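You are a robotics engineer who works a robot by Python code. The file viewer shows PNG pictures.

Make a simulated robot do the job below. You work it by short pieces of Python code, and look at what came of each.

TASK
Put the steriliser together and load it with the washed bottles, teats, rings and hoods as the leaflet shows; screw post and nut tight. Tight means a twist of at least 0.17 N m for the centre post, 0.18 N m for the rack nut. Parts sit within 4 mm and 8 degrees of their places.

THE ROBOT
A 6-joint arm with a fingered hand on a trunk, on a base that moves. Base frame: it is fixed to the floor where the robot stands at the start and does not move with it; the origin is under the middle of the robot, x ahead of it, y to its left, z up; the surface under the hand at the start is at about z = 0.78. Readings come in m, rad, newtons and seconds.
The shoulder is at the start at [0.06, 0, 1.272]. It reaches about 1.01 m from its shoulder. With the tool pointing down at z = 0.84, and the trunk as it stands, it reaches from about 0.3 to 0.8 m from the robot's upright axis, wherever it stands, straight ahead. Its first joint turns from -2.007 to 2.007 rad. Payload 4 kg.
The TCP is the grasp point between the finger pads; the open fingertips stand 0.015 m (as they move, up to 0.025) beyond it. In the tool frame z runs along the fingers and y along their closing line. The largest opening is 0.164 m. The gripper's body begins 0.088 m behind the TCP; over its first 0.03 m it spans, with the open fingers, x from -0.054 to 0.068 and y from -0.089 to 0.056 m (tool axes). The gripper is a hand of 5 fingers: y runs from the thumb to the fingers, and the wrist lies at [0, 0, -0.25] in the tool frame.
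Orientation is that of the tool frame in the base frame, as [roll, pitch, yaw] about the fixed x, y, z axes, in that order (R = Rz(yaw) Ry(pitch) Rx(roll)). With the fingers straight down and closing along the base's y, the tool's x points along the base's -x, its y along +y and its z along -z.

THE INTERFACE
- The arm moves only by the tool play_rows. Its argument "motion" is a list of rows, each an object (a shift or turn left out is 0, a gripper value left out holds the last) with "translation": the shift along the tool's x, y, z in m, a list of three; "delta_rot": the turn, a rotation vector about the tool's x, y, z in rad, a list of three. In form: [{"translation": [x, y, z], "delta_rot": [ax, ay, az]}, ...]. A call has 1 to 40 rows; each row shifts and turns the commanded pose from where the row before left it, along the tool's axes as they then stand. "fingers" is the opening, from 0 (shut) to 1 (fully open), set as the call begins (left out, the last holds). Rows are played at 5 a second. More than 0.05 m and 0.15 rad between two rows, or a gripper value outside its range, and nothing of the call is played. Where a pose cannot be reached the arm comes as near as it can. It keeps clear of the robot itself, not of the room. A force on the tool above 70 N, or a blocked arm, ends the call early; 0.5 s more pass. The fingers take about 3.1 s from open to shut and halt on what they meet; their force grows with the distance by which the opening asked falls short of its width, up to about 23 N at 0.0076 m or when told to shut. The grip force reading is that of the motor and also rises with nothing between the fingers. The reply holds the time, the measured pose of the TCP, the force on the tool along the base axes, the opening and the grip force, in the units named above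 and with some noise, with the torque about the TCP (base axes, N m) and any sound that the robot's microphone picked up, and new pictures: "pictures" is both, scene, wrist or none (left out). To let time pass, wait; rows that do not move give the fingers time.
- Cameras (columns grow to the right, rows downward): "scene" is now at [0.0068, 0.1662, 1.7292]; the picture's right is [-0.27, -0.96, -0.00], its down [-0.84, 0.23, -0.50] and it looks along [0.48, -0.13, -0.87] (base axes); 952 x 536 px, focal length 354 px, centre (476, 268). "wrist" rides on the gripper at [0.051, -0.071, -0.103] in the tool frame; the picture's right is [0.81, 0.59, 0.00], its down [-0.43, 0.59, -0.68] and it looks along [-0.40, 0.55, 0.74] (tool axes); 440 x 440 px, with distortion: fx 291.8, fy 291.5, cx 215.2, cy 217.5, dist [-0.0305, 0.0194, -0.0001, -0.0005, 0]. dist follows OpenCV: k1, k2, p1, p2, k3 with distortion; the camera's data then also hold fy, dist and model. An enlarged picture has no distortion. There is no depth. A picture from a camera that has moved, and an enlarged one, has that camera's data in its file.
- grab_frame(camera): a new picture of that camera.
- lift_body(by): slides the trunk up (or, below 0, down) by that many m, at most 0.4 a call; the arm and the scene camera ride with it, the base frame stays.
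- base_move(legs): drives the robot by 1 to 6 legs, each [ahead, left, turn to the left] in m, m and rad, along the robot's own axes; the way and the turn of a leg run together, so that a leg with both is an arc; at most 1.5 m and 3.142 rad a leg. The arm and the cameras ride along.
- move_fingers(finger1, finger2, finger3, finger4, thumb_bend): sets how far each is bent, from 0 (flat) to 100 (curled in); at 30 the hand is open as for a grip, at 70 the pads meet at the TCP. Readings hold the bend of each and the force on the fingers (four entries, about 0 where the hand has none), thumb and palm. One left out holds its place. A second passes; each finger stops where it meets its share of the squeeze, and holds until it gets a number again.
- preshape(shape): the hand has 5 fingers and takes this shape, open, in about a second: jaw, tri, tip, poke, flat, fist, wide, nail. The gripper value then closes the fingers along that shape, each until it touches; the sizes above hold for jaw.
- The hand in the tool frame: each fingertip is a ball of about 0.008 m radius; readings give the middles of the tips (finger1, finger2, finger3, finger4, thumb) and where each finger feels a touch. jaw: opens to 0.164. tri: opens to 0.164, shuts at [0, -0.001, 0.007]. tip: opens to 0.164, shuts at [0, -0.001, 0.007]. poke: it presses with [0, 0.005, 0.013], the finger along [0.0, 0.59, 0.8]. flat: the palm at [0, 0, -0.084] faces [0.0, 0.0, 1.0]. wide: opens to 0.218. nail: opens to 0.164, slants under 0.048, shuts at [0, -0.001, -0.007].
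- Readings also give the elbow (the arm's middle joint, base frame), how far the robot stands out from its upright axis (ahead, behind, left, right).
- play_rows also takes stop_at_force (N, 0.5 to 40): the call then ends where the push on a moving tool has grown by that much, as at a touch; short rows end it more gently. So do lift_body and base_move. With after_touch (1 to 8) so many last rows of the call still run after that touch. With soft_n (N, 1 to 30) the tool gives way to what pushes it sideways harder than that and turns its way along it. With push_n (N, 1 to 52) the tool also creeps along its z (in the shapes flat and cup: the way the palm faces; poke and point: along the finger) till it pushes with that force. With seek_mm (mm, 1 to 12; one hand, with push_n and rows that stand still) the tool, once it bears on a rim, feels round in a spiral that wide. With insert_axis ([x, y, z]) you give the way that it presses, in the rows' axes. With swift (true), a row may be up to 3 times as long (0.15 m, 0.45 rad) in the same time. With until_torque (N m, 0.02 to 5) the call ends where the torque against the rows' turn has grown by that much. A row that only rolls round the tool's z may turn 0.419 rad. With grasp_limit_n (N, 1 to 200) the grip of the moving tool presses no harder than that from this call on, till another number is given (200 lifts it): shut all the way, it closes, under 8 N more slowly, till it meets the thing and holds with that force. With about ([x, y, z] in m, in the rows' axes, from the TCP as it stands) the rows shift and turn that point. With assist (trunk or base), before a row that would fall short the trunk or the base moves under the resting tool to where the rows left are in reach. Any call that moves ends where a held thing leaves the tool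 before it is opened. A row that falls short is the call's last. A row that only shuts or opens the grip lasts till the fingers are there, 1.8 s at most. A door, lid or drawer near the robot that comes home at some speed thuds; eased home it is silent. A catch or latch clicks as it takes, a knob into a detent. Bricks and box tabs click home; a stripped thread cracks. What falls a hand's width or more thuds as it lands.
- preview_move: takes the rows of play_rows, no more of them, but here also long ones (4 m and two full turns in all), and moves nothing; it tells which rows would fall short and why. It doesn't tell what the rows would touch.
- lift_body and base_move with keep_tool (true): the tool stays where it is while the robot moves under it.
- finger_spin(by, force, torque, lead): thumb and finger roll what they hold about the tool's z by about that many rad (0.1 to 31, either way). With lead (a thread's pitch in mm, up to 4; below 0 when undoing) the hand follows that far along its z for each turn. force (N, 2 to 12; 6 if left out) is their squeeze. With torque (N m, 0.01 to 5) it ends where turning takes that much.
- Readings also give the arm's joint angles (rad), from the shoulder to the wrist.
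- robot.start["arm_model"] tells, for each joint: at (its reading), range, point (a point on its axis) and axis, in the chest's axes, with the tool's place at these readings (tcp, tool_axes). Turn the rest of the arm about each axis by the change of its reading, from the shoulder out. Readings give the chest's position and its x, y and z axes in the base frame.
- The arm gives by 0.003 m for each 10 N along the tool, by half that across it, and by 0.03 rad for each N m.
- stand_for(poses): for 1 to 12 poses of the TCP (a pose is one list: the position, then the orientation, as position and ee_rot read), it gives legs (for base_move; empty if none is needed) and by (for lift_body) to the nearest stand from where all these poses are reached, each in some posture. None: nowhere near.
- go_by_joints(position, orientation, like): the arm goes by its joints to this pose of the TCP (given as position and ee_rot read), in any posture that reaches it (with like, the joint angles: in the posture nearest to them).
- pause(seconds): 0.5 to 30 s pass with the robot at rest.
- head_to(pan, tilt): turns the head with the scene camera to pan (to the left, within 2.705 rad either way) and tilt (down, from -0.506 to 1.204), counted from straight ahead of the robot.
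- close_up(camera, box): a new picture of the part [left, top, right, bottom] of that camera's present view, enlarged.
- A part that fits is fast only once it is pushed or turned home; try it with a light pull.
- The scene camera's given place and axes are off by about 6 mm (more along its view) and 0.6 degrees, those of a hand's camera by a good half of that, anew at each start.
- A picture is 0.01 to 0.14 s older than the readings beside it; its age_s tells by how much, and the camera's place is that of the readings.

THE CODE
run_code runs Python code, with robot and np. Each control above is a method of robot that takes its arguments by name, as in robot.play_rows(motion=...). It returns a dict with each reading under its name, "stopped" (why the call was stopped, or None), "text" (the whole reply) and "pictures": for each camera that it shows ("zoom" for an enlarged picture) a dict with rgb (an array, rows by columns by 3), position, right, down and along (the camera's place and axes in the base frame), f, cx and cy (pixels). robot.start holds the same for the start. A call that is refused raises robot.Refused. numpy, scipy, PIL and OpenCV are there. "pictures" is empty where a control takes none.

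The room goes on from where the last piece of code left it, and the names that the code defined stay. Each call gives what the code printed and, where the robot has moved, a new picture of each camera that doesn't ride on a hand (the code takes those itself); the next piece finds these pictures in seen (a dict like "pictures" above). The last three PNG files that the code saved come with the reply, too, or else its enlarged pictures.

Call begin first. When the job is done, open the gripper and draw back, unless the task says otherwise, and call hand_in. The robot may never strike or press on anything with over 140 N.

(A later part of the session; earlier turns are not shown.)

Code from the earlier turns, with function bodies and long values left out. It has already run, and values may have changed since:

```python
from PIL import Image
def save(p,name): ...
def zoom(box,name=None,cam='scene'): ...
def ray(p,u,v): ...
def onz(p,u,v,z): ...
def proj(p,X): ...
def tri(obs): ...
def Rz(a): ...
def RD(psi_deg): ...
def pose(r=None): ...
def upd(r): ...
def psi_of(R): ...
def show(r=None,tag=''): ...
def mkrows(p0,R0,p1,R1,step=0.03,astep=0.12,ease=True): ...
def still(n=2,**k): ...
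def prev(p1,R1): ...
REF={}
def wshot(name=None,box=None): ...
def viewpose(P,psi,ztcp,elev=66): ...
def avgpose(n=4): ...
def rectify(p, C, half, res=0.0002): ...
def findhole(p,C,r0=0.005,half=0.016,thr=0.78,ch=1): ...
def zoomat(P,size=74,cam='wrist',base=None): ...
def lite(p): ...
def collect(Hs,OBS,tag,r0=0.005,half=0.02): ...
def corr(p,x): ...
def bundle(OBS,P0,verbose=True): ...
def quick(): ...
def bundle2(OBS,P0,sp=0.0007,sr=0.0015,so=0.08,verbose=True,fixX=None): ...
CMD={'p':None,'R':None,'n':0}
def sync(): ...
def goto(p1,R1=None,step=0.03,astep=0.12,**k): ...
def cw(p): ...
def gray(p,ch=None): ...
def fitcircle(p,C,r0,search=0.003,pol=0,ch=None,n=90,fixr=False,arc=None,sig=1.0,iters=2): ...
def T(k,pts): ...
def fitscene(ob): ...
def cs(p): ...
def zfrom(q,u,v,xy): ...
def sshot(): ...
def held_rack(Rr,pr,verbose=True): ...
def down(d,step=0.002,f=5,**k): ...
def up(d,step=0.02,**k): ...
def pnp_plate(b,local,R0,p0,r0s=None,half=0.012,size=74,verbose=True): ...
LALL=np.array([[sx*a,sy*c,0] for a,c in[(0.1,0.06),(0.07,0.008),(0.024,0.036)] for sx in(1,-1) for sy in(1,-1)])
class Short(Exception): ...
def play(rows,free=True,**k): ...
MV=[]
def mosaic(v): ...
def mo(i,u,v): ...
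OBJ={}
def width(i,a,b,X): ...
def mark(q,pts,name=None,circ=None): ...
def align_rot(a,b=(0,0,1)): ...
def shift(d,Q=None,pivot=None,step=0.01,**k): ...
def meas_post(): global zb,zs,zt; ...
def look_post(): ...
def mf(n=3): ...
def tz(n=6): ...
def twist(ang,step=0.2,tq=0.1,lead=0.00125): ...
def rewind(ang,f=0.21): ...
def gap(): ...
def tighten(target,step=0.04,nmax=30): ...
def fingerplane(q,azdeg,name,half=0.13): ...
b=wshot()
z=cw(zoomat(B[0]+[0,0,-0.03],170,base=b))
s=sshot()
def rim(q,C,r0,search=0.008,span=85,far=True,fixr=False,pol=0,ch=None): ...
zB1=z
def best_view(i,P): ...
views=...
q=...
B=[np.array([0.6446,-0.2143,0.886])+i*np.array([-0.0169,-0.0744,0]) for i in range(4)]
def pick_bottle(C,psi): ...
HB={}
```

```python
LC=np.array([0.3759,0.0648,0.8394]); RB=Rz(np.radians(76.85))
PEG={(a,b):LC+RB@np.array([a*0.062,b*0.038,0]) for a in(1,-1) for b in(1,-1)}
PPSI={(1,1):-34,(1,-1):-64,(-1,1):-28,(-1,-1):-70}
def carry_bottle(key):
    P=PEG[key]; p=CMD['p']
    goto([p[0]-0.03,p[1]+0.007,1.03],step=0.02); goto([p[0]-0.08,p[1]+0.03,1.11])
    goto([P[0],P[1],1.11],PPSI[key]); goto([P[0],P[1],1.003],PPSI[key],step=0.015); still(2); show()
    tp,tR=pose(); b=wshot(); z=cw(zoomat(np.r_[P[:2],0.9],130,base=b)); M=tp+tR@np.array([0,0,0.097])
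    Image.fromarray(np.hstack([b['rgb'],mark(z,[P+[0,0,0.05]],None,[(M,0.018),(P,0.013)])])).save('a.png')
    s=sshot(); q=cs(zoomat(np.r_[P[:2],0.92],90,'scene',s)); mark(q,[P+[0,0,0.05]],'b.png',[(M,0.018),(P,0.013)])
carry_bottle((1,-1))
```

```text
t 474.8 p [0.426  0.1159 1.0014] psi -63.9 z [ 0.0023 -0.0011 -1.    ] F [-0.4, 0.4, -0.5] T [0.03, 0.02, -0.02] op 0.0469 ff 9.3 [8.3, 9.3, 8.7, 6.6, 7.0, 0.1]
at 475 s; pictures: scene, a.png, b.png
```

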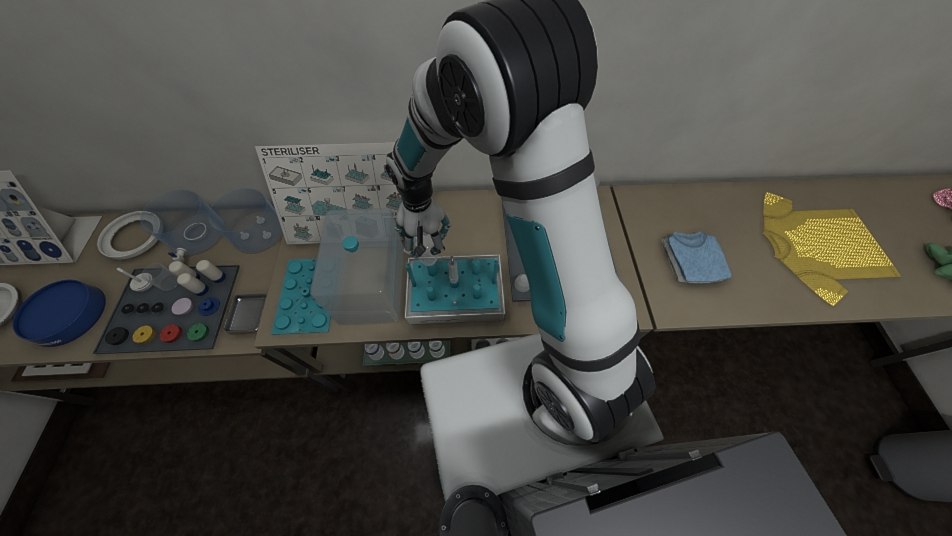

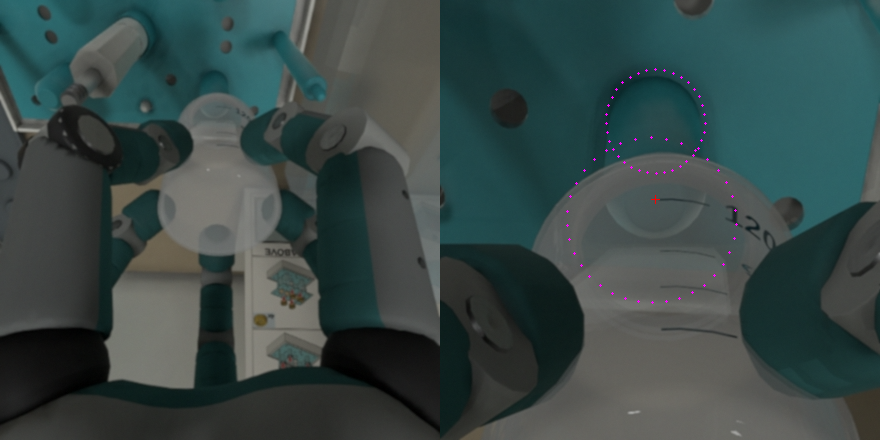

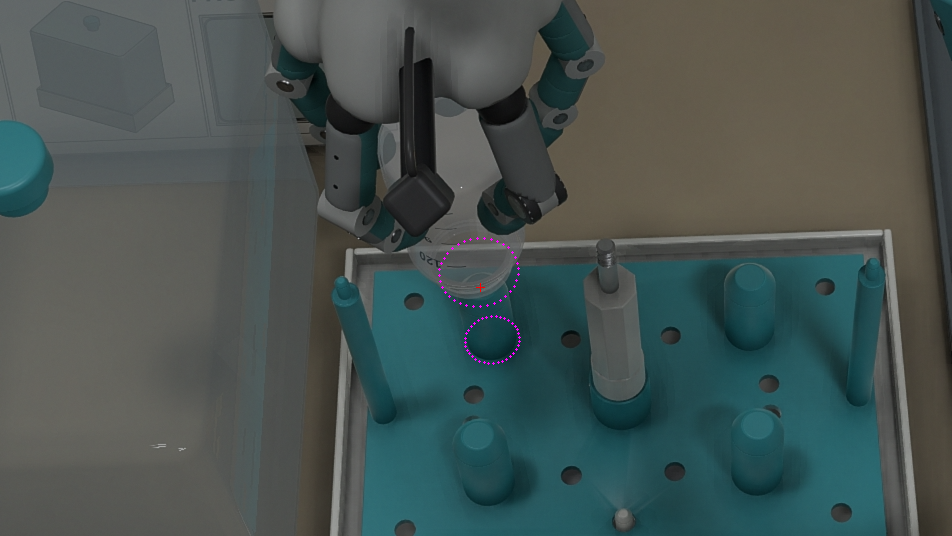

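```python
shift([-0.001,0,0])
r=down(0.076,0.002,2.5); show()
def views(P,size=90,wbox=[75,20,355,300]):
    b=wshot(); Image.fromarray(np.hstack([b['rgb'],wshot(None,wbox)['rgb']])).save('a.png')
    s=sshot(); q=cs(zoomat(np.array(P,float),size,'scene',s)); save(q,'b.png'); return b,q
b,q=views(np.r_[PEG[(1,-1)][:2],0.9])
```

```text
STOPPED: stopped in row 38: the force on the tool changed by as much as was asked; the commanded pose now lies on the row's line, as far along as the tool got
 t 483.2 p [0.4254 0.1168 0.9311] psi -63.9 z [ 0.0023 -0.0011 -1.    ] F [-0.2, -0.4, 0.5] T [0.01, 0.01, -0.01] op 0.048 ff 9.3 [8.2, 10.1, 9.1, 5.8, 7.0, 0.1]
at 483 s; pictures: scene, a.png, b.png
```

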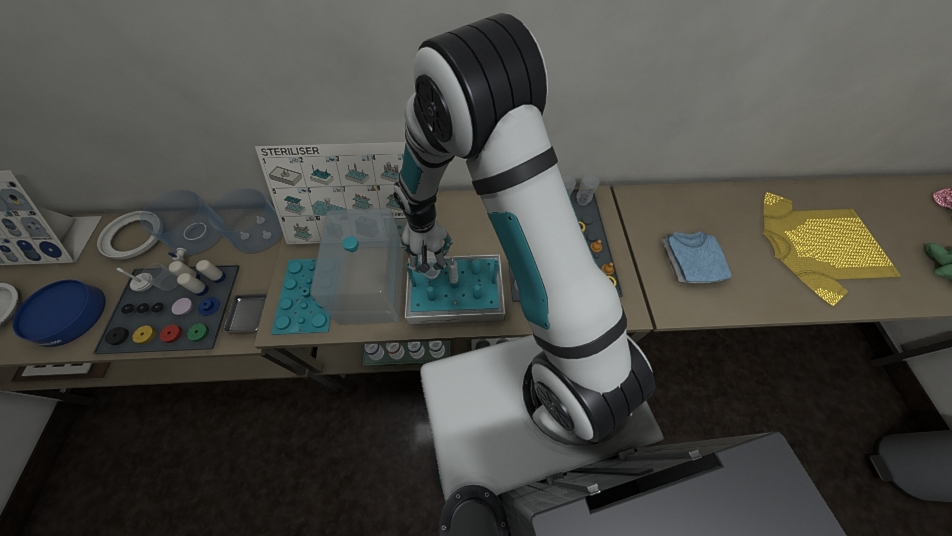

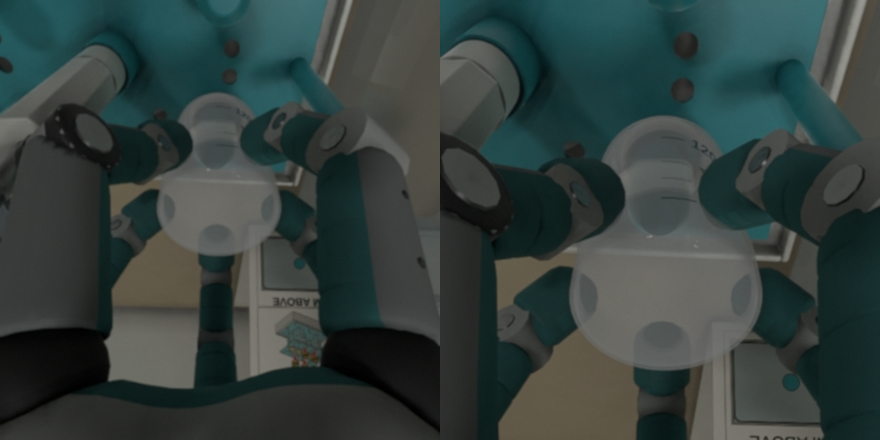

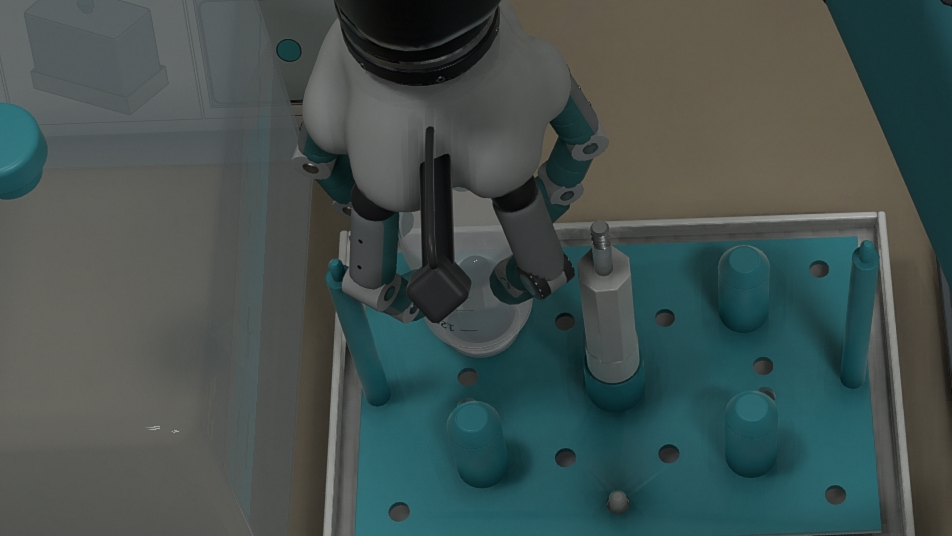

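```python
def release_bottle(key):
    P=PEG[key]
    still(3,fingers=0.375); still(1); show()
    r=up(0.03,0.005,stop_at_force=3); goto([P[0],P[1],1.02],PPSI[key],step=0.015); still(2,fingers=0.40); still(1)
    b=wshot(); C=np.r_[P[:2],0.9404]; z=cw(zoomat(C+[0,0,-0.01],170,base=b)); f=rim(z,C,0.027,0.004,span=80); 
    r=pnp_plate(b,LALL,RB,LC,verbose=False); d=(r[0]-LC) if r is not None else 0
    print('rim off',None if f is None else (f[0]-C-d,f[1:]),'plate',d)
    Image.fromarray(np.hstack([b['rgb'],mark(z,[C],None,[(C+d,0.027)])])).save('c.png')
release_bottle((1,-1))
goto([0.45,0.08,1.06]); goto([0.58,-0.27,1.04],-40); goto([B[1][0],B[1][1],0.98],-40,step=0.02)
pick_bottle(B[1],-40)
```

```text
t 485.0 p [0.4253 0.1168 0.931 ] psi -63.9 z [ 0.0023 -0.0011 -1.    ] F [0.2, 0.2, 0.2] T [0.01, 0.0, 0.02] op 0.0621 ff 0.1 [0.0, 0.0, 0.0, 0.0, 0.0, 0.1]
rim off (array([-0.0023,  0.002 ,  0.001 ]), (np.float64(0.026906796692126932), np.float64(0.8444444444444444))) plate [ 0.001   0.0022 -0.001 ]
rim (array([ 0.6285, -0.288 ,  0.886 ]), np.float64(0.026990189454158348), np.float64(0.9222222222222223))
 t 500.7 p [ 0.6277 -0.2886  0.8827] psi -39.9 z [ 0.0009 -0.0067 -1.    ] F [-0.7, 0.3, -0.6] T [-0.02, 0.04, 0.0] op 0.0661 ff 0.0 [0.1, 0.0, 0.0, 0.0, 0.1, 0.0]
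 t 503.4 p [ 0.6277 -0.2885  0.8825] psi -39.9 z [ 0.0009 -0.0067 -1.    ] F [0.1, -0.8, 0.0] T [0.0, 0.0, -0.02] op 0.0507 ff 8.9 [8.9, 7.7, 7.6, 8.7, 7.1, 0.0]
 t 507.2 p [ 0.6289 -0.2883  0.9426] psi -39.9 z [ 0.0022 -0.0052 -1.    ] F [0.4, -0.7, 0.3] T [0.02, 0.04, -0.03] op 0.0507 ff 8.8 [9.3, 7.8, 7.3, 8.5, 7.3, 0.0]
at 507 s; pictures: scene, c.png, a.png
```

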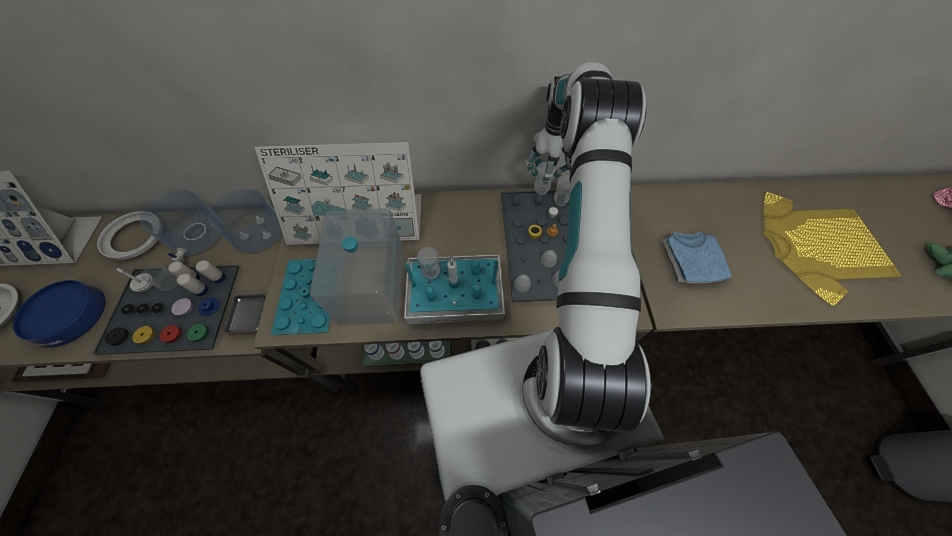

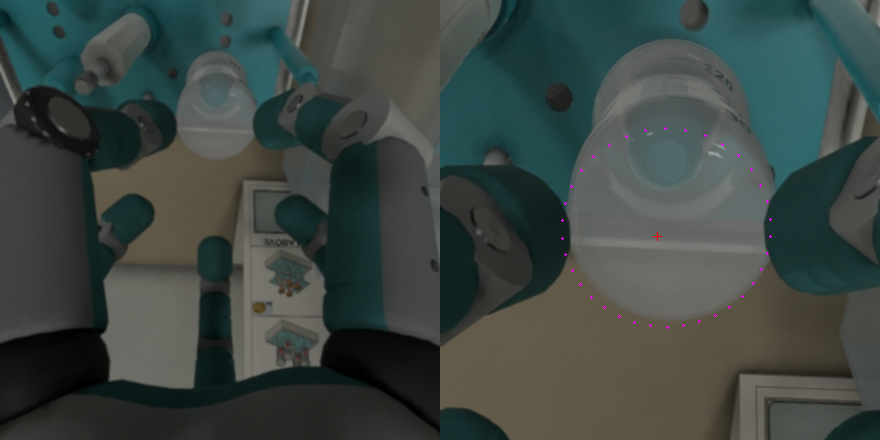

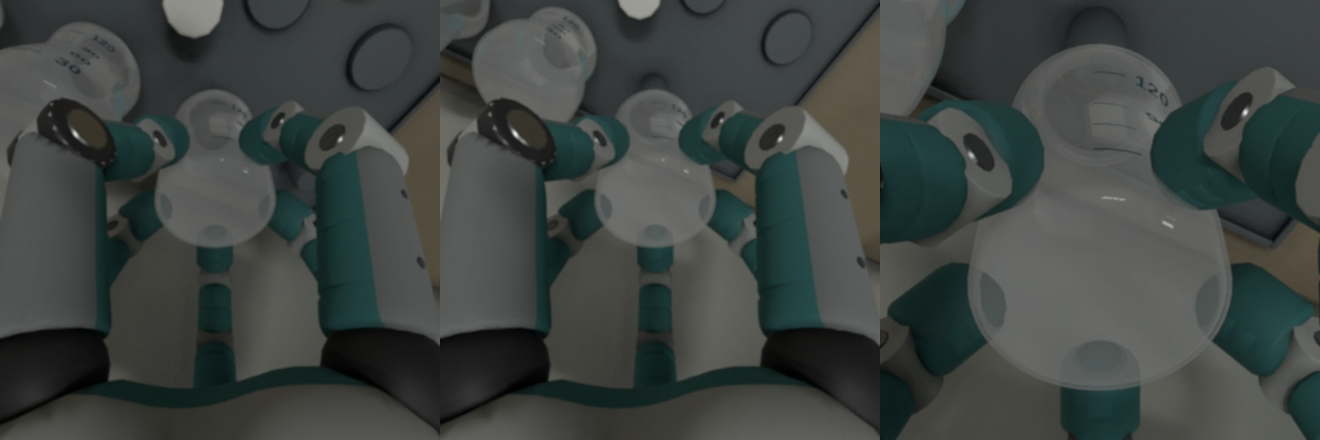

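```python
carry_bottle((-1,-1))
```

```text
t 516.8 p [ 0.3983 -0.0038  1.0041] psi -70.2 z [ 0.0037  0.0003 -1.    ] F [0.1, 1.2, 0.2] T [0.0, 0.0, 0.0] op 0.0511 ff 9.2 [8.8, 7.6, 7.5, 8.4, 7.7, 0.0]
at 517 s; pictures: scene, a.png, b.png
```

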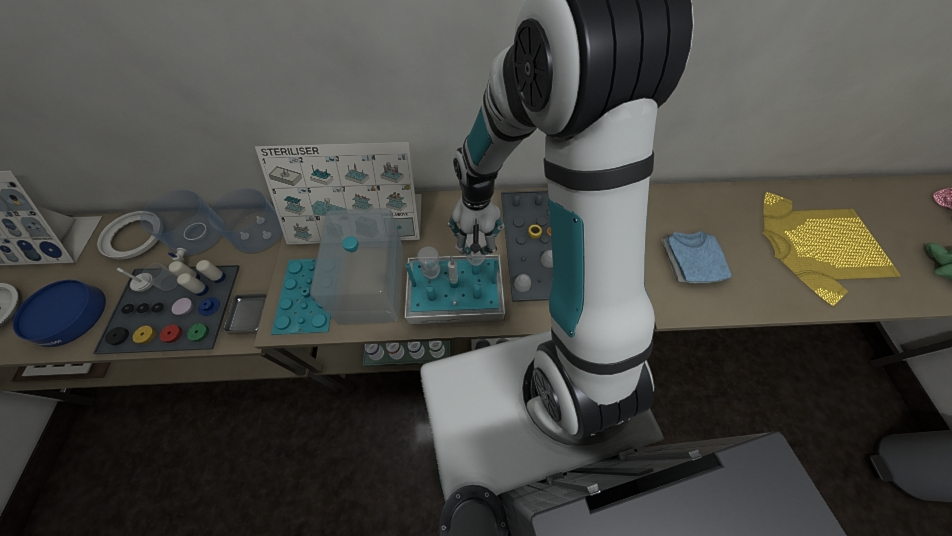

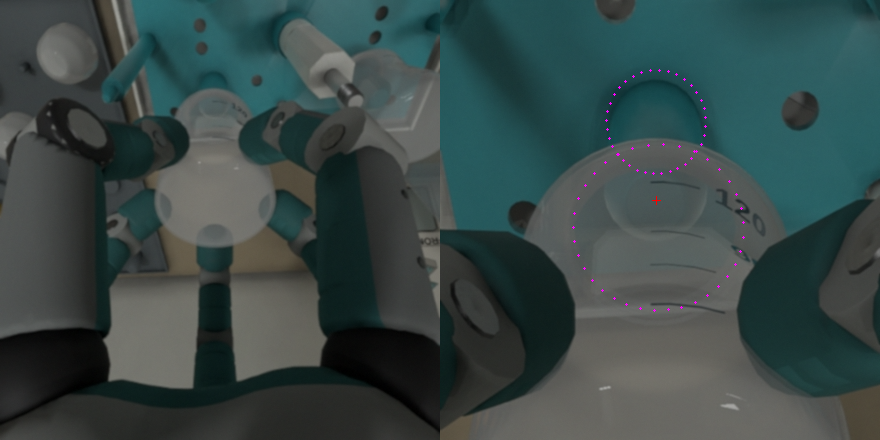

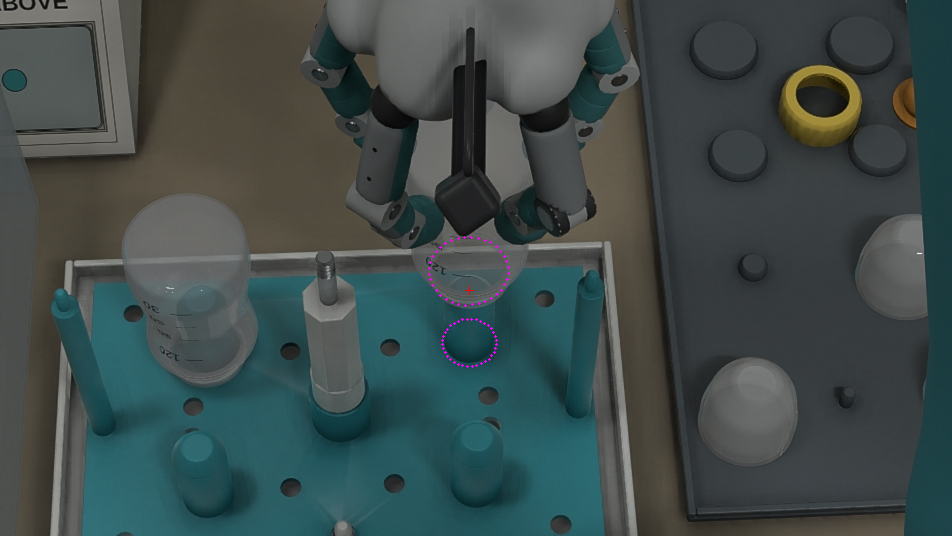

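```python
def seat_bottle(key):
    r=down(0.078,0.002,2.5); show()
    z=pose()[0][2]
    if not(0.926<z<0.941): raise Short()
    release_bottle(key)
def fetch_bottle(i):
    goto(CMD['p']*[1,1,0]+[0.02,0,1.06]); goto([B[i][0]-0.05,B[i][1]+0.02,1.04],-40); goto([B[i][0],B[i][1],0.98],-40,step=0.02)
    pick_bottle(B[i],-40)
seat_bottle((-1,-1)); fetch_bottle(2); 
```

```text
STOPPED: stopped in row 36: the force on the tool changed by as much as was asked; the commanded pose now lies on the row's line, as far along as the tool got
 t 524.4 p [ 0.3983 -0.0037  0.936 ] psi -70.2 z [ 0.0012  0.0015 -1.    ] F [-0.5, -0.2, 0.1] T [0.0, 0.01, -0.02] op 0.051 ff 8.6 [8.4, 8.1, 7.4, 8.8, 7.2, 0.0]
 t 526.3 p [ 0.3982 -0.0037  0.9359] psi -70.2 z [ 0.0037  0.0003 -1.    ] F [-0.3, 0.8, -0.8] T [0.03, 0.01, 0.01] op 0.0597 ff 0.0 [0.0, 0.1, 0.0, 0.1, 0.0, 0.1]
rim off (array([-0.0023,  0.0007, -0.0013]), (np.float64(0.027241527570480154), np.float64(0.7111111111111111))) plate [0.0012 0.0009 0.0013]
rim (array([ 0.611, -0.363,  0.886]), np.float64(0.027087782324664404), np.float64(0.9333333333333333))
 t 542.1 p [ 0.6101 -0.3631  0.883 ] psi -39.7 z [ 0.0015  0.0034 -1.    ] F [0.6, -0.3, 1.2] T [-0.03, 0.02, -0.02] op 0.0643 ff 0.1 [0.0, 0.0, 0.0, 0.0, 0.0, 0.0]
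 t 544.4 p [ 0.6103 -0.3632  0.8834] psi -39.7 z [ 0.0031  0.0021 -1.    ] F [0.9, 0.8, -0.7] T [0.04, 0.03, 0.01] op 0.046 ff 8.7 [9.3, 8.0, 9.3, 8.6, 8.5, 0.0]
 t 548.2 p [ 0.6108 -0.3623  0.9442] psi -39.7 z [ 0.0031  0.0021 -1.    ] F [0.4, -0.1, -0.6] T [-0.01, -0.02, 0.01] op 0.0472 ff 8.9 [10.0, 8.5, 9.3, 9.0, 9.7, 0.0]
at 548 s; pictures: scene, c.png, a.png
```

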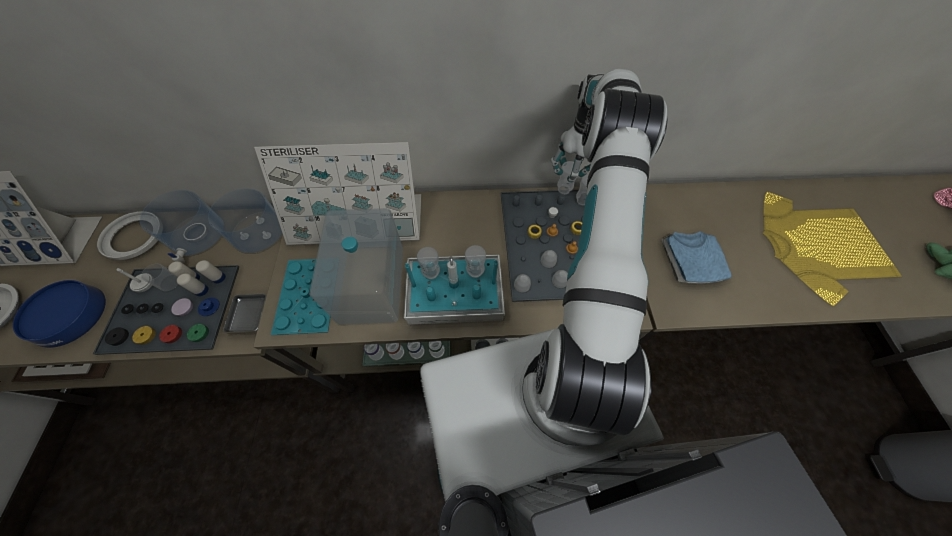

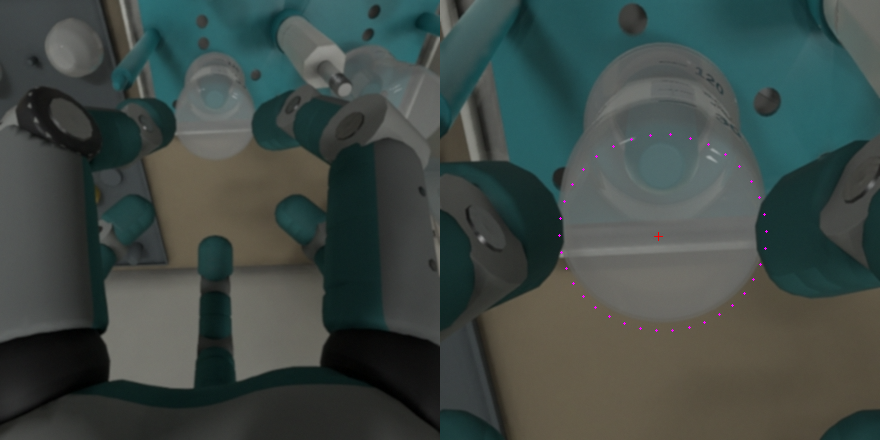

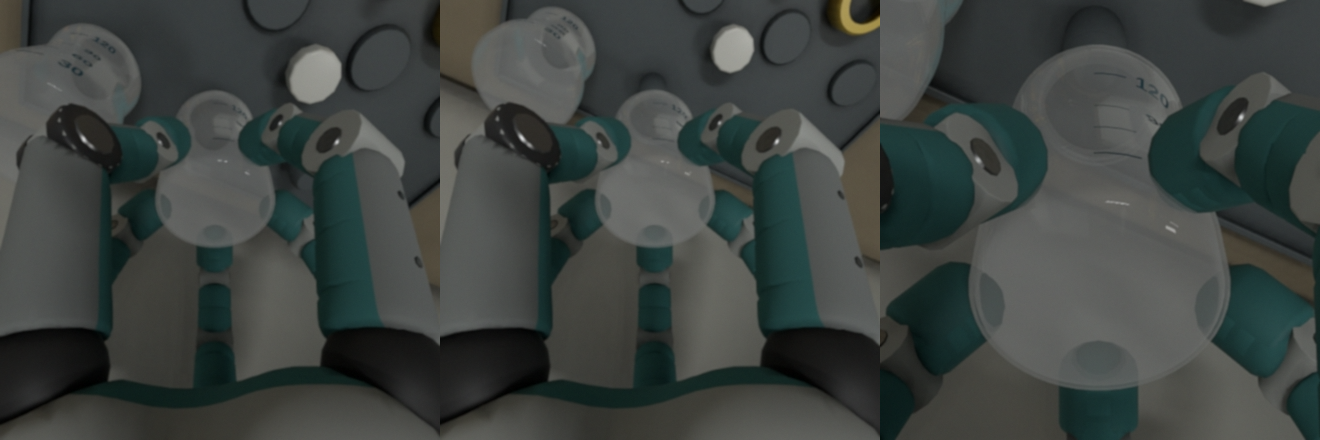

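```python
carry_bottle((1,1))
```

```text
t 559.3 p [0.3547 0.1367 1.0021] psi -34.2 z [-0.0001 -0.0055 -1.    ] F [-0.6, 0.4, 0.2] T [-0.01, 0.0, 0.0] op 0.0466 ff 9.0 [9.0, 8.5, 9.0, 8.5, 9.8, 0.0]
at 559 s; pictures: scene, a.png, b.png
```

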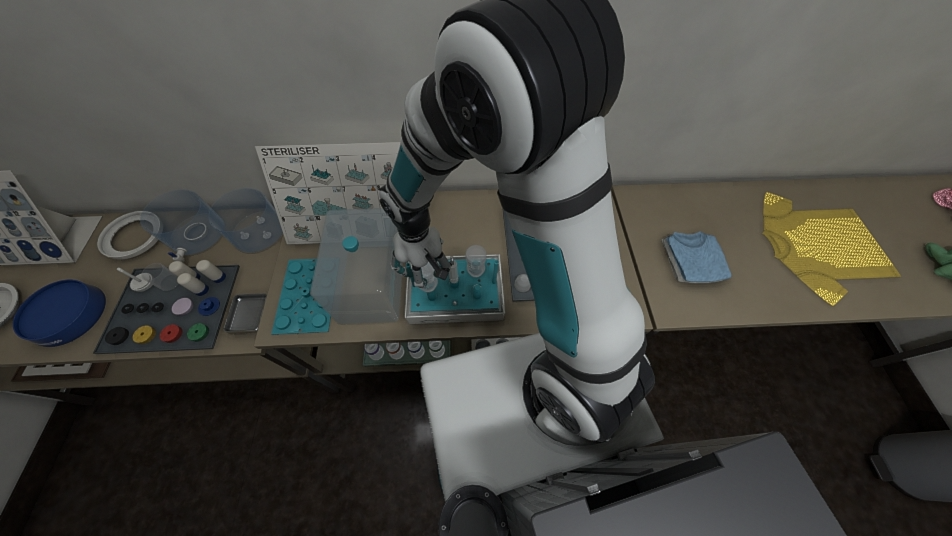

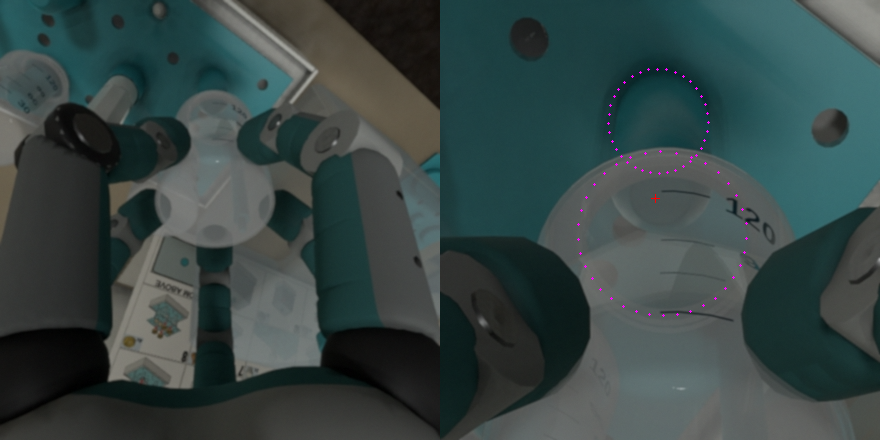

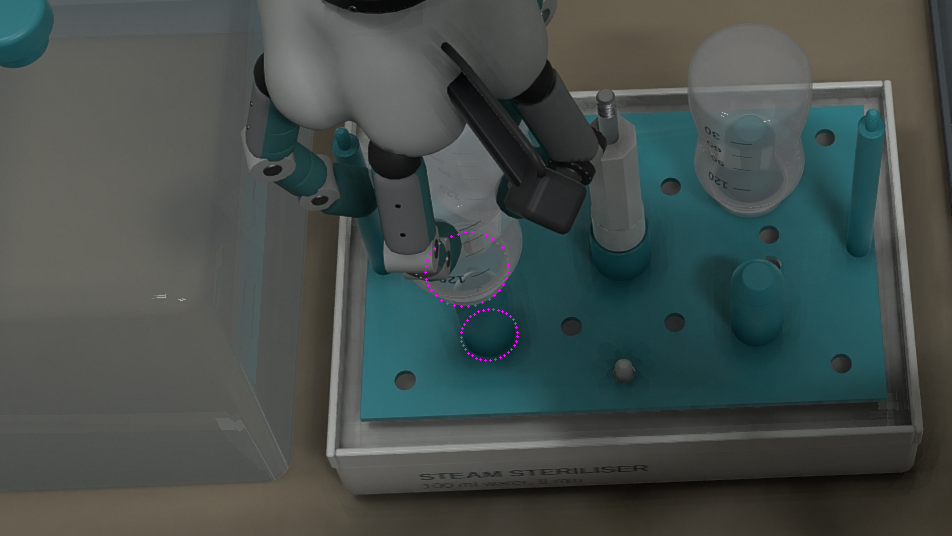

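```python
seat_bottle((1,1)); fetch_bottle(3); 
```

```text
STOPPED: stopped in row 34: the force on the tool changed by as much as was asked; the commanded pose now lies on the row's line, as far along as the tool got
 t 566.7 p [0.352  0.1344 0.9368] psi -34.2 z [-0.0001 -0.0055 -1.    ] F [0.3, 0.4, 0.8] T [0.02, -0.02, -0.02] op 0.0469 ff 9.1 [9.6, 8.7, 8.7, 9.8, 8.5, 0.0]
 t 568.5 p [0.352  0.1344 0.9368] psi -34.2 z [-0.0001 -0.0055 -1.    ] F [0.5, 0.1, 0.3] T [0.02, 0.02, 0.02] op 0.0593 ff 0.1 [0.0, 0.0, 0.0, 0.0, 0.1, 0.0]
rim off (array([0.0008, 0.0013, 0.0005]), (np.float64(0.026791097659365853), np.float64(0.7222222222222222))) plate [ 0.0006 -0.0006 -0.0005]
rim (array([ 0.5962, -0.4371,  0.886 ]), np.float64(0.02720655881404377), np.float64(0.9444444444444444))
 t 585.9 p [ 0.5956 -0.4377  0.8817] psi -39.9 z [ 0.0031  0.0021 -1.    ] F [0.3, -0.1, 0.9] T [0.02, 0.02, -0.01] op 0.0631 ff 0.0 [0.1, 0.0, 0.0, 0.0, 0.0, 0.0]
 t 588.1 p [ 0.595  -0.437   0.8817] psi -39.9 z [ 0.0031  0.0021 -1.    ] F [0.7, 0.7, 0.0] T [-0.01, -0.03, -0.01] op 0.0445 ff 8.9 [8.8, 9.1, 9.6, 7.2, 10.7, 0.1]
 t 591.7 p [ 0.5945 -0.4355  0.9414] psi -39.9 z [ 0.0004  0.0005 -1.    ] F [0.2, 0.1, -0.7] T [-0.01, -0.01, -0.01] op 0.0451 ff 8.9 [9.5, 9.7, 10.1, 7.5, 10.8, 0.0]
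at 592 s; pictures: scene, c.png, a.png
```

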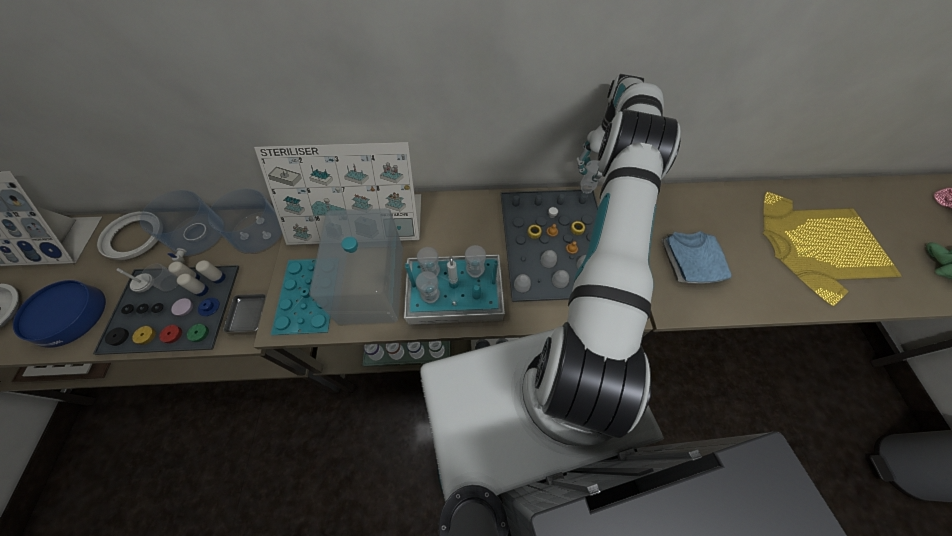

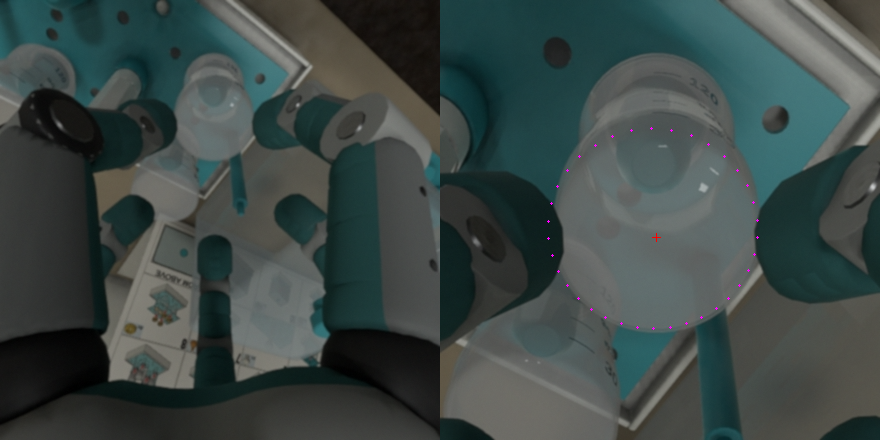

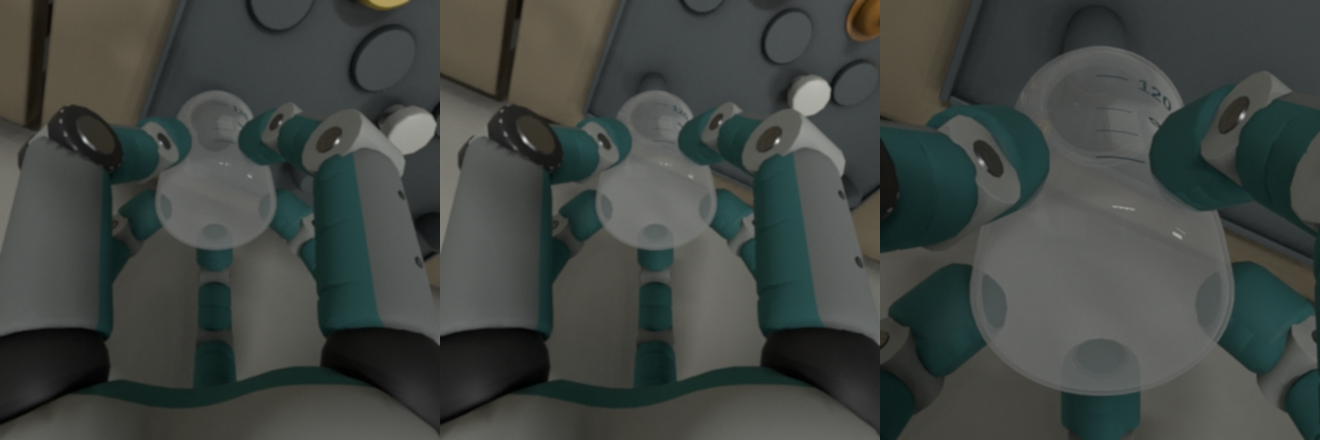

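```python
carry_bottle((-1,1))
```

```text
t 602.8 p [0.3276 0.0128 1.0021] psi -28.1 z [ 0.0029 -0.0009 -1.    ] F [-0.9, 0.5, 0.1] T [-0.07, 0.0, 0.03] op 0.0455 ff 9.5 [9.1, 10.0, 10.3, 7.6, 9.8, 0.0]
at 603 s; pictures: scene, a.png, b.png
```

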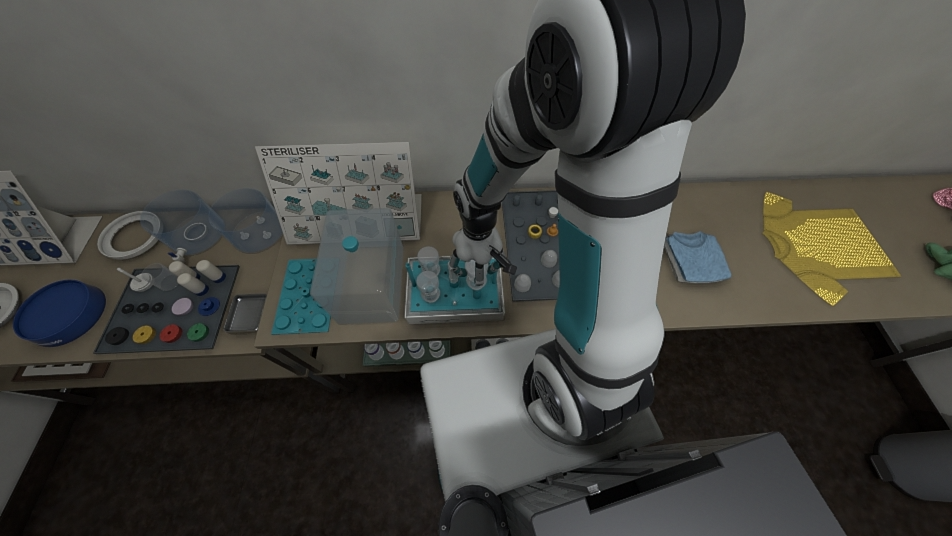

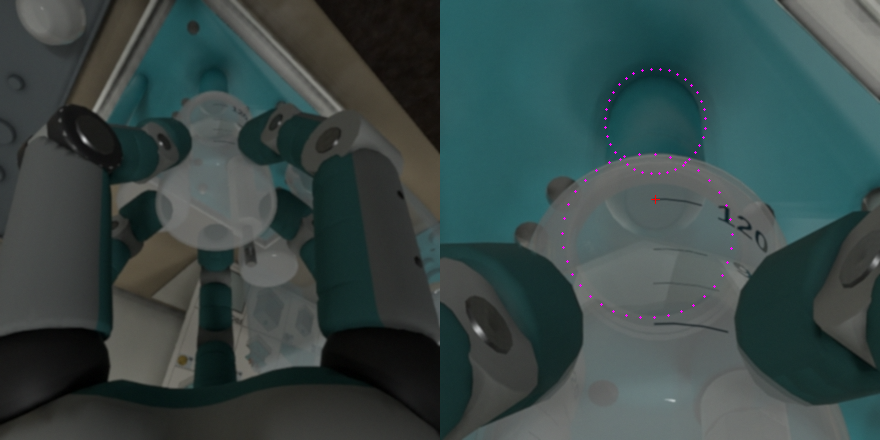

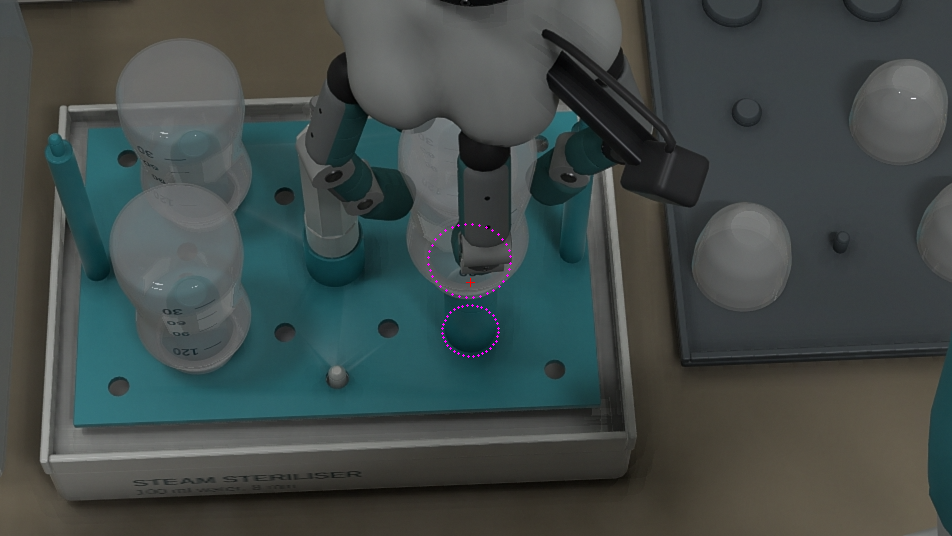

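```python
shift([-0.001,-0.0008,0]); seat_bottle((-1,1))
goto([0.36,0.04,1.07]); upd(robot.preshape(shape='tri')); still(2,fingers=1)
BVW=[]
for psi in (-20,-67,-120,-175):
    goto(viewpose(LC+[0,0,0.08],psi,1.09,70),psi); still(2); b=wshot()
    r=pnp_plate(b,LALL,RB,LC)
    BVW.append((b,r,{k:cw(zoomat(np.r_[P[:2],0.935],110,base=b)) for k,P in PEG.items()},wshot(None,[75,0,355,280]),cw(zoomat(np.r_[LC[:2],0.98],74,base=b))))
for k,P in PEG.items():
    C=np.r_[P[:2],0.939]; ob=[]
    for b,r,zs_,_,_ in BVW:
        q=zs_[k]; f=rim(q,C,0.027,0.004,span=80)
        if f is not None and f[2]>0.45: ob.append((q,*proj(q,f[0])[0]))
    if len(ob)>1:
        X,e=tri(ob); print(k,X-P,e)
Image.fromarray(np.hstack([v[3]['rgb'] for v in BVW])).save('a.png')
Image.fromarray(np.hstack([v[4]['rgb'] for v in BVW])).save('b.png')
```

```text
STOPPED: stopped in row 35: the force on the tool changed by as much as was asked; the commanded pose now lies on the row's line, as far along as the tool got
 t 610.8 p [0.3243 0.0131 0.9351] psi -28.1 z [ 0.0029 -0.0009 -1.    ] F [0.3, 0.1, 1.8] T [0.01, -0.03, 0.0] op 0.0454 ff 9.0 [9.4, 10.8, 10.2, 6.6, 10.3, 0.1]
 t 612.6 p [0.3242 0.0132 0.935 ] psi -28.1 z [ 0.0029 -0.0009 -1.    ] F [0.9, 1.2, -0.5] T [-0.02, -0.01, 0.01] op 0.0632 ff 0.0 [0.0, 0.0, 0.0, 0.0, 0.0, 0.1]
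rim off (array([-0.001 ,  0.0007,  0.0012]), (np.float64(0.026814521931487447), np.float64(0.7888888888888889))) plate [ 0.001  -0.0002 -0.0012]
9 p [0.3753 0.0649 0.8394] yaw 76.75866911810394 n [-0.0012  0.0001  1.    ] rms 0.0503249094475597
12 p [0.3753 0.065  0.8391] yaw 76.76556561553191 n [-0.002  -0.0015  1.    ] rms 0.05164831269640014
9 p [0.3768 0.065  0.8394] yaw 76.72543827080563 n [-0.0017  0.0002  1.    ] rms 0.023783708846980115
8 p [0.3774 0.0643 0.8394] yaw 76.72750824886133 n [-0.001  -0.0001  1.    ] rms 0.02401057375549052
(1, 1) [0.0015 0.0017 0.0979] [0.001, 0.0005, 0.0004, 0.0011]
(1, -1) [-0.0007  0.0021  0.0989] [0.0009, 0.0005, 0.0004, 0.001]
(-1, 1) [0.0001 0.0006 0.0987] [0.0008, 0.0007, 0.0005, 0.0008]
(-1, -1) [-0.0017  0.0001  0.0988] [0.0011, 0.0005, 0.0006, 0.0009]
at 630 s; pictures: scene, c.png, a.png, b.png
```

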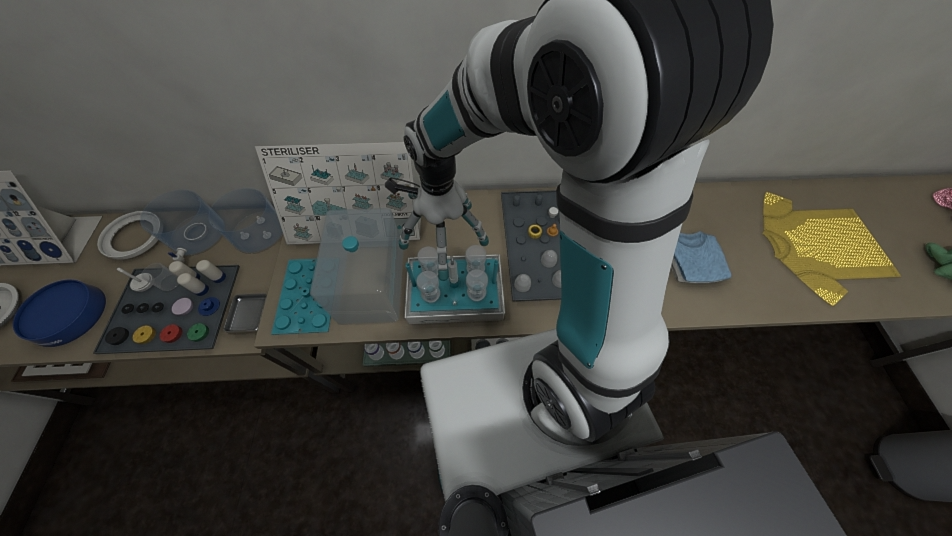

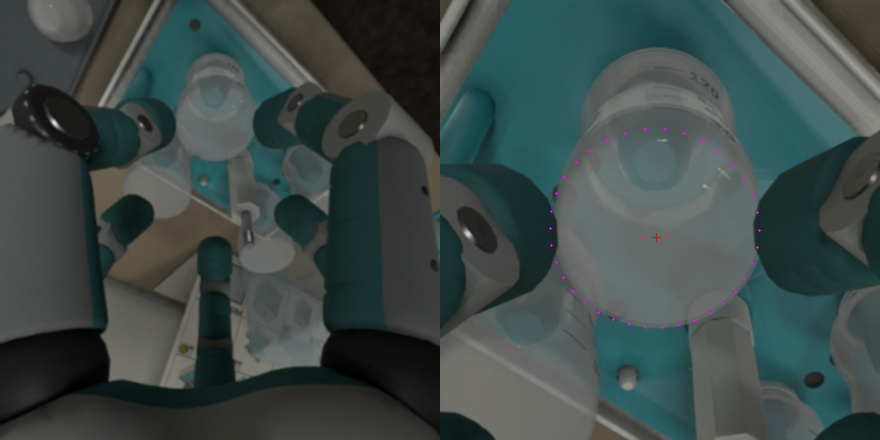

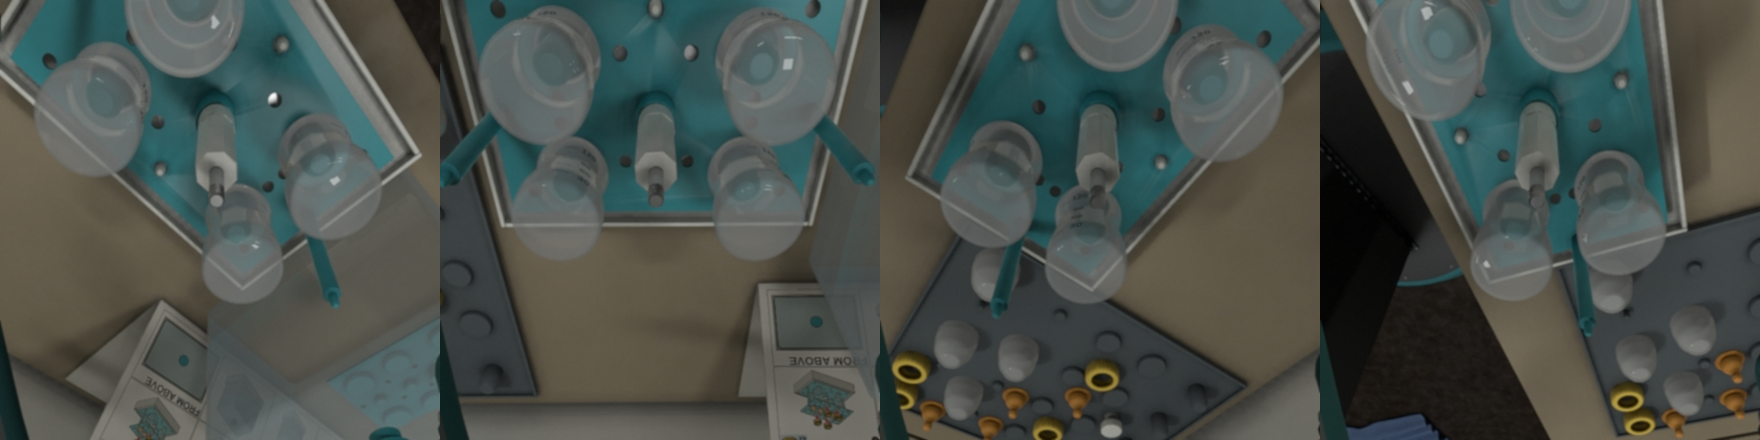

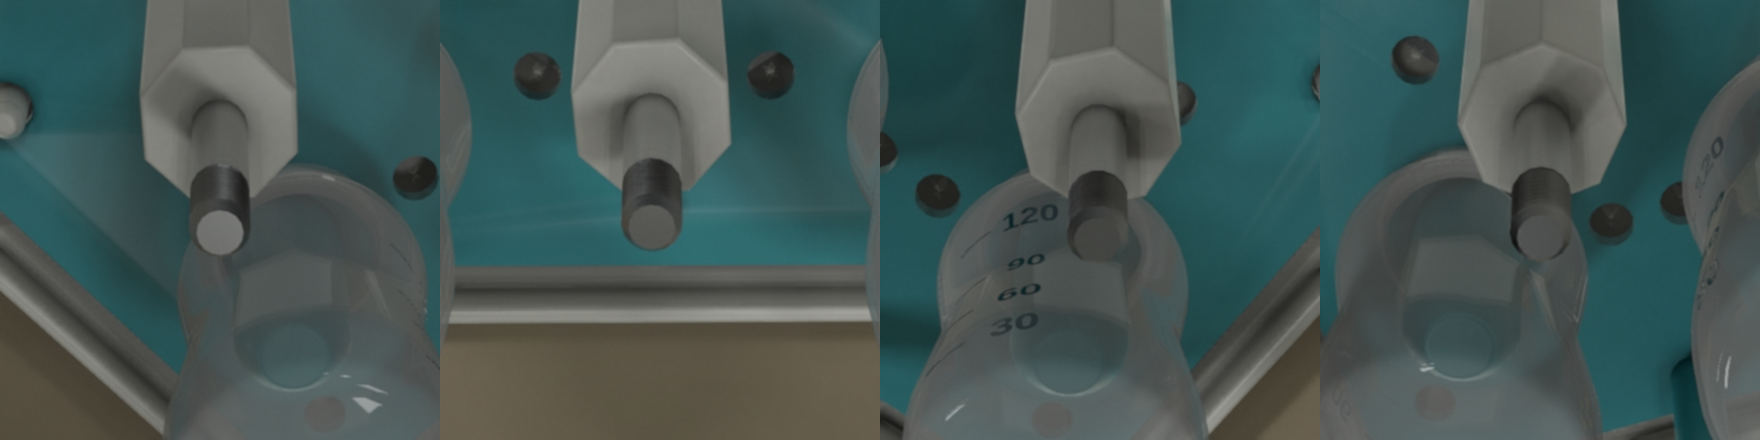

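```python
LC=np.array([0.3762,0.0648,0.8393]); RB=Rz(np.radians(76.74))
PTOP,e=tri([(v[4],*uv) for v,uv in zip(BVW,[(220,232),(212,227),(218,237),(221,236)])]); print(PTOP,e)
POCT,e=tri([(v[4],*uv) for v,uv in zip(BVW,[(219,124),(212,115),(218,126),(222,124)])]); print(POCT,e)
goto([0.40,0.08,1.16],-120)
s=sshot(); q=cs(zoomat(np.array([0.47,0.36,0.9]),150,'scene',s)); save(q,'a.png'); SL=q
q0=cs(REF['up']); 
UH=[(470,44),(408,140),(391,215),(376,293),(366,374),(461,369),(395,482)]
U0=np.array([onz(q0,u,v,0.785) for u,v in UH]); print(U0); print(onz(q0,420,236,0.80),onz(q0,420,236,0.81))
print([onz(q0,u,v,0.785) for u,v in [(317,38),(624,27),(219,507),(568,490)]])
print(prev([0.49,0.49,0.81],-67).split('fingertips')[0])
```

```text
[0.3758 0.0647 0.9849] [0.001, 0.0005, 0.0004, 0.0011]
[0.3757 0.0647 0.9497] [0.0009, 0.0008, 0.0005, 0.0012]
[[0.5978 0.4612 0.785 ]
 [0.5515 0.4943 0.785 ]
 [0.5129 0.5045 0.785 ]
 [0.4738 0.5134 0.785 ]
 [0.4341 0.5198 0.785 ]
 [0.4247 0.477  0.785 ]
 [0.3784 0.5094 0.785 ]]
[0.49   0.4864 0.8   ] [0.4847 0.4829 0.81  ]
[array([0.6222, 0.5357, 0.785 ]), array([0.5867, 0.385 , 0.785 ]), array([0.3881, 0.5865, 0.785 ]), array([0.3537, 0.4341, 0.785 ])]
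every row is in reach
at 632 s; pictures: scene, a.png
```

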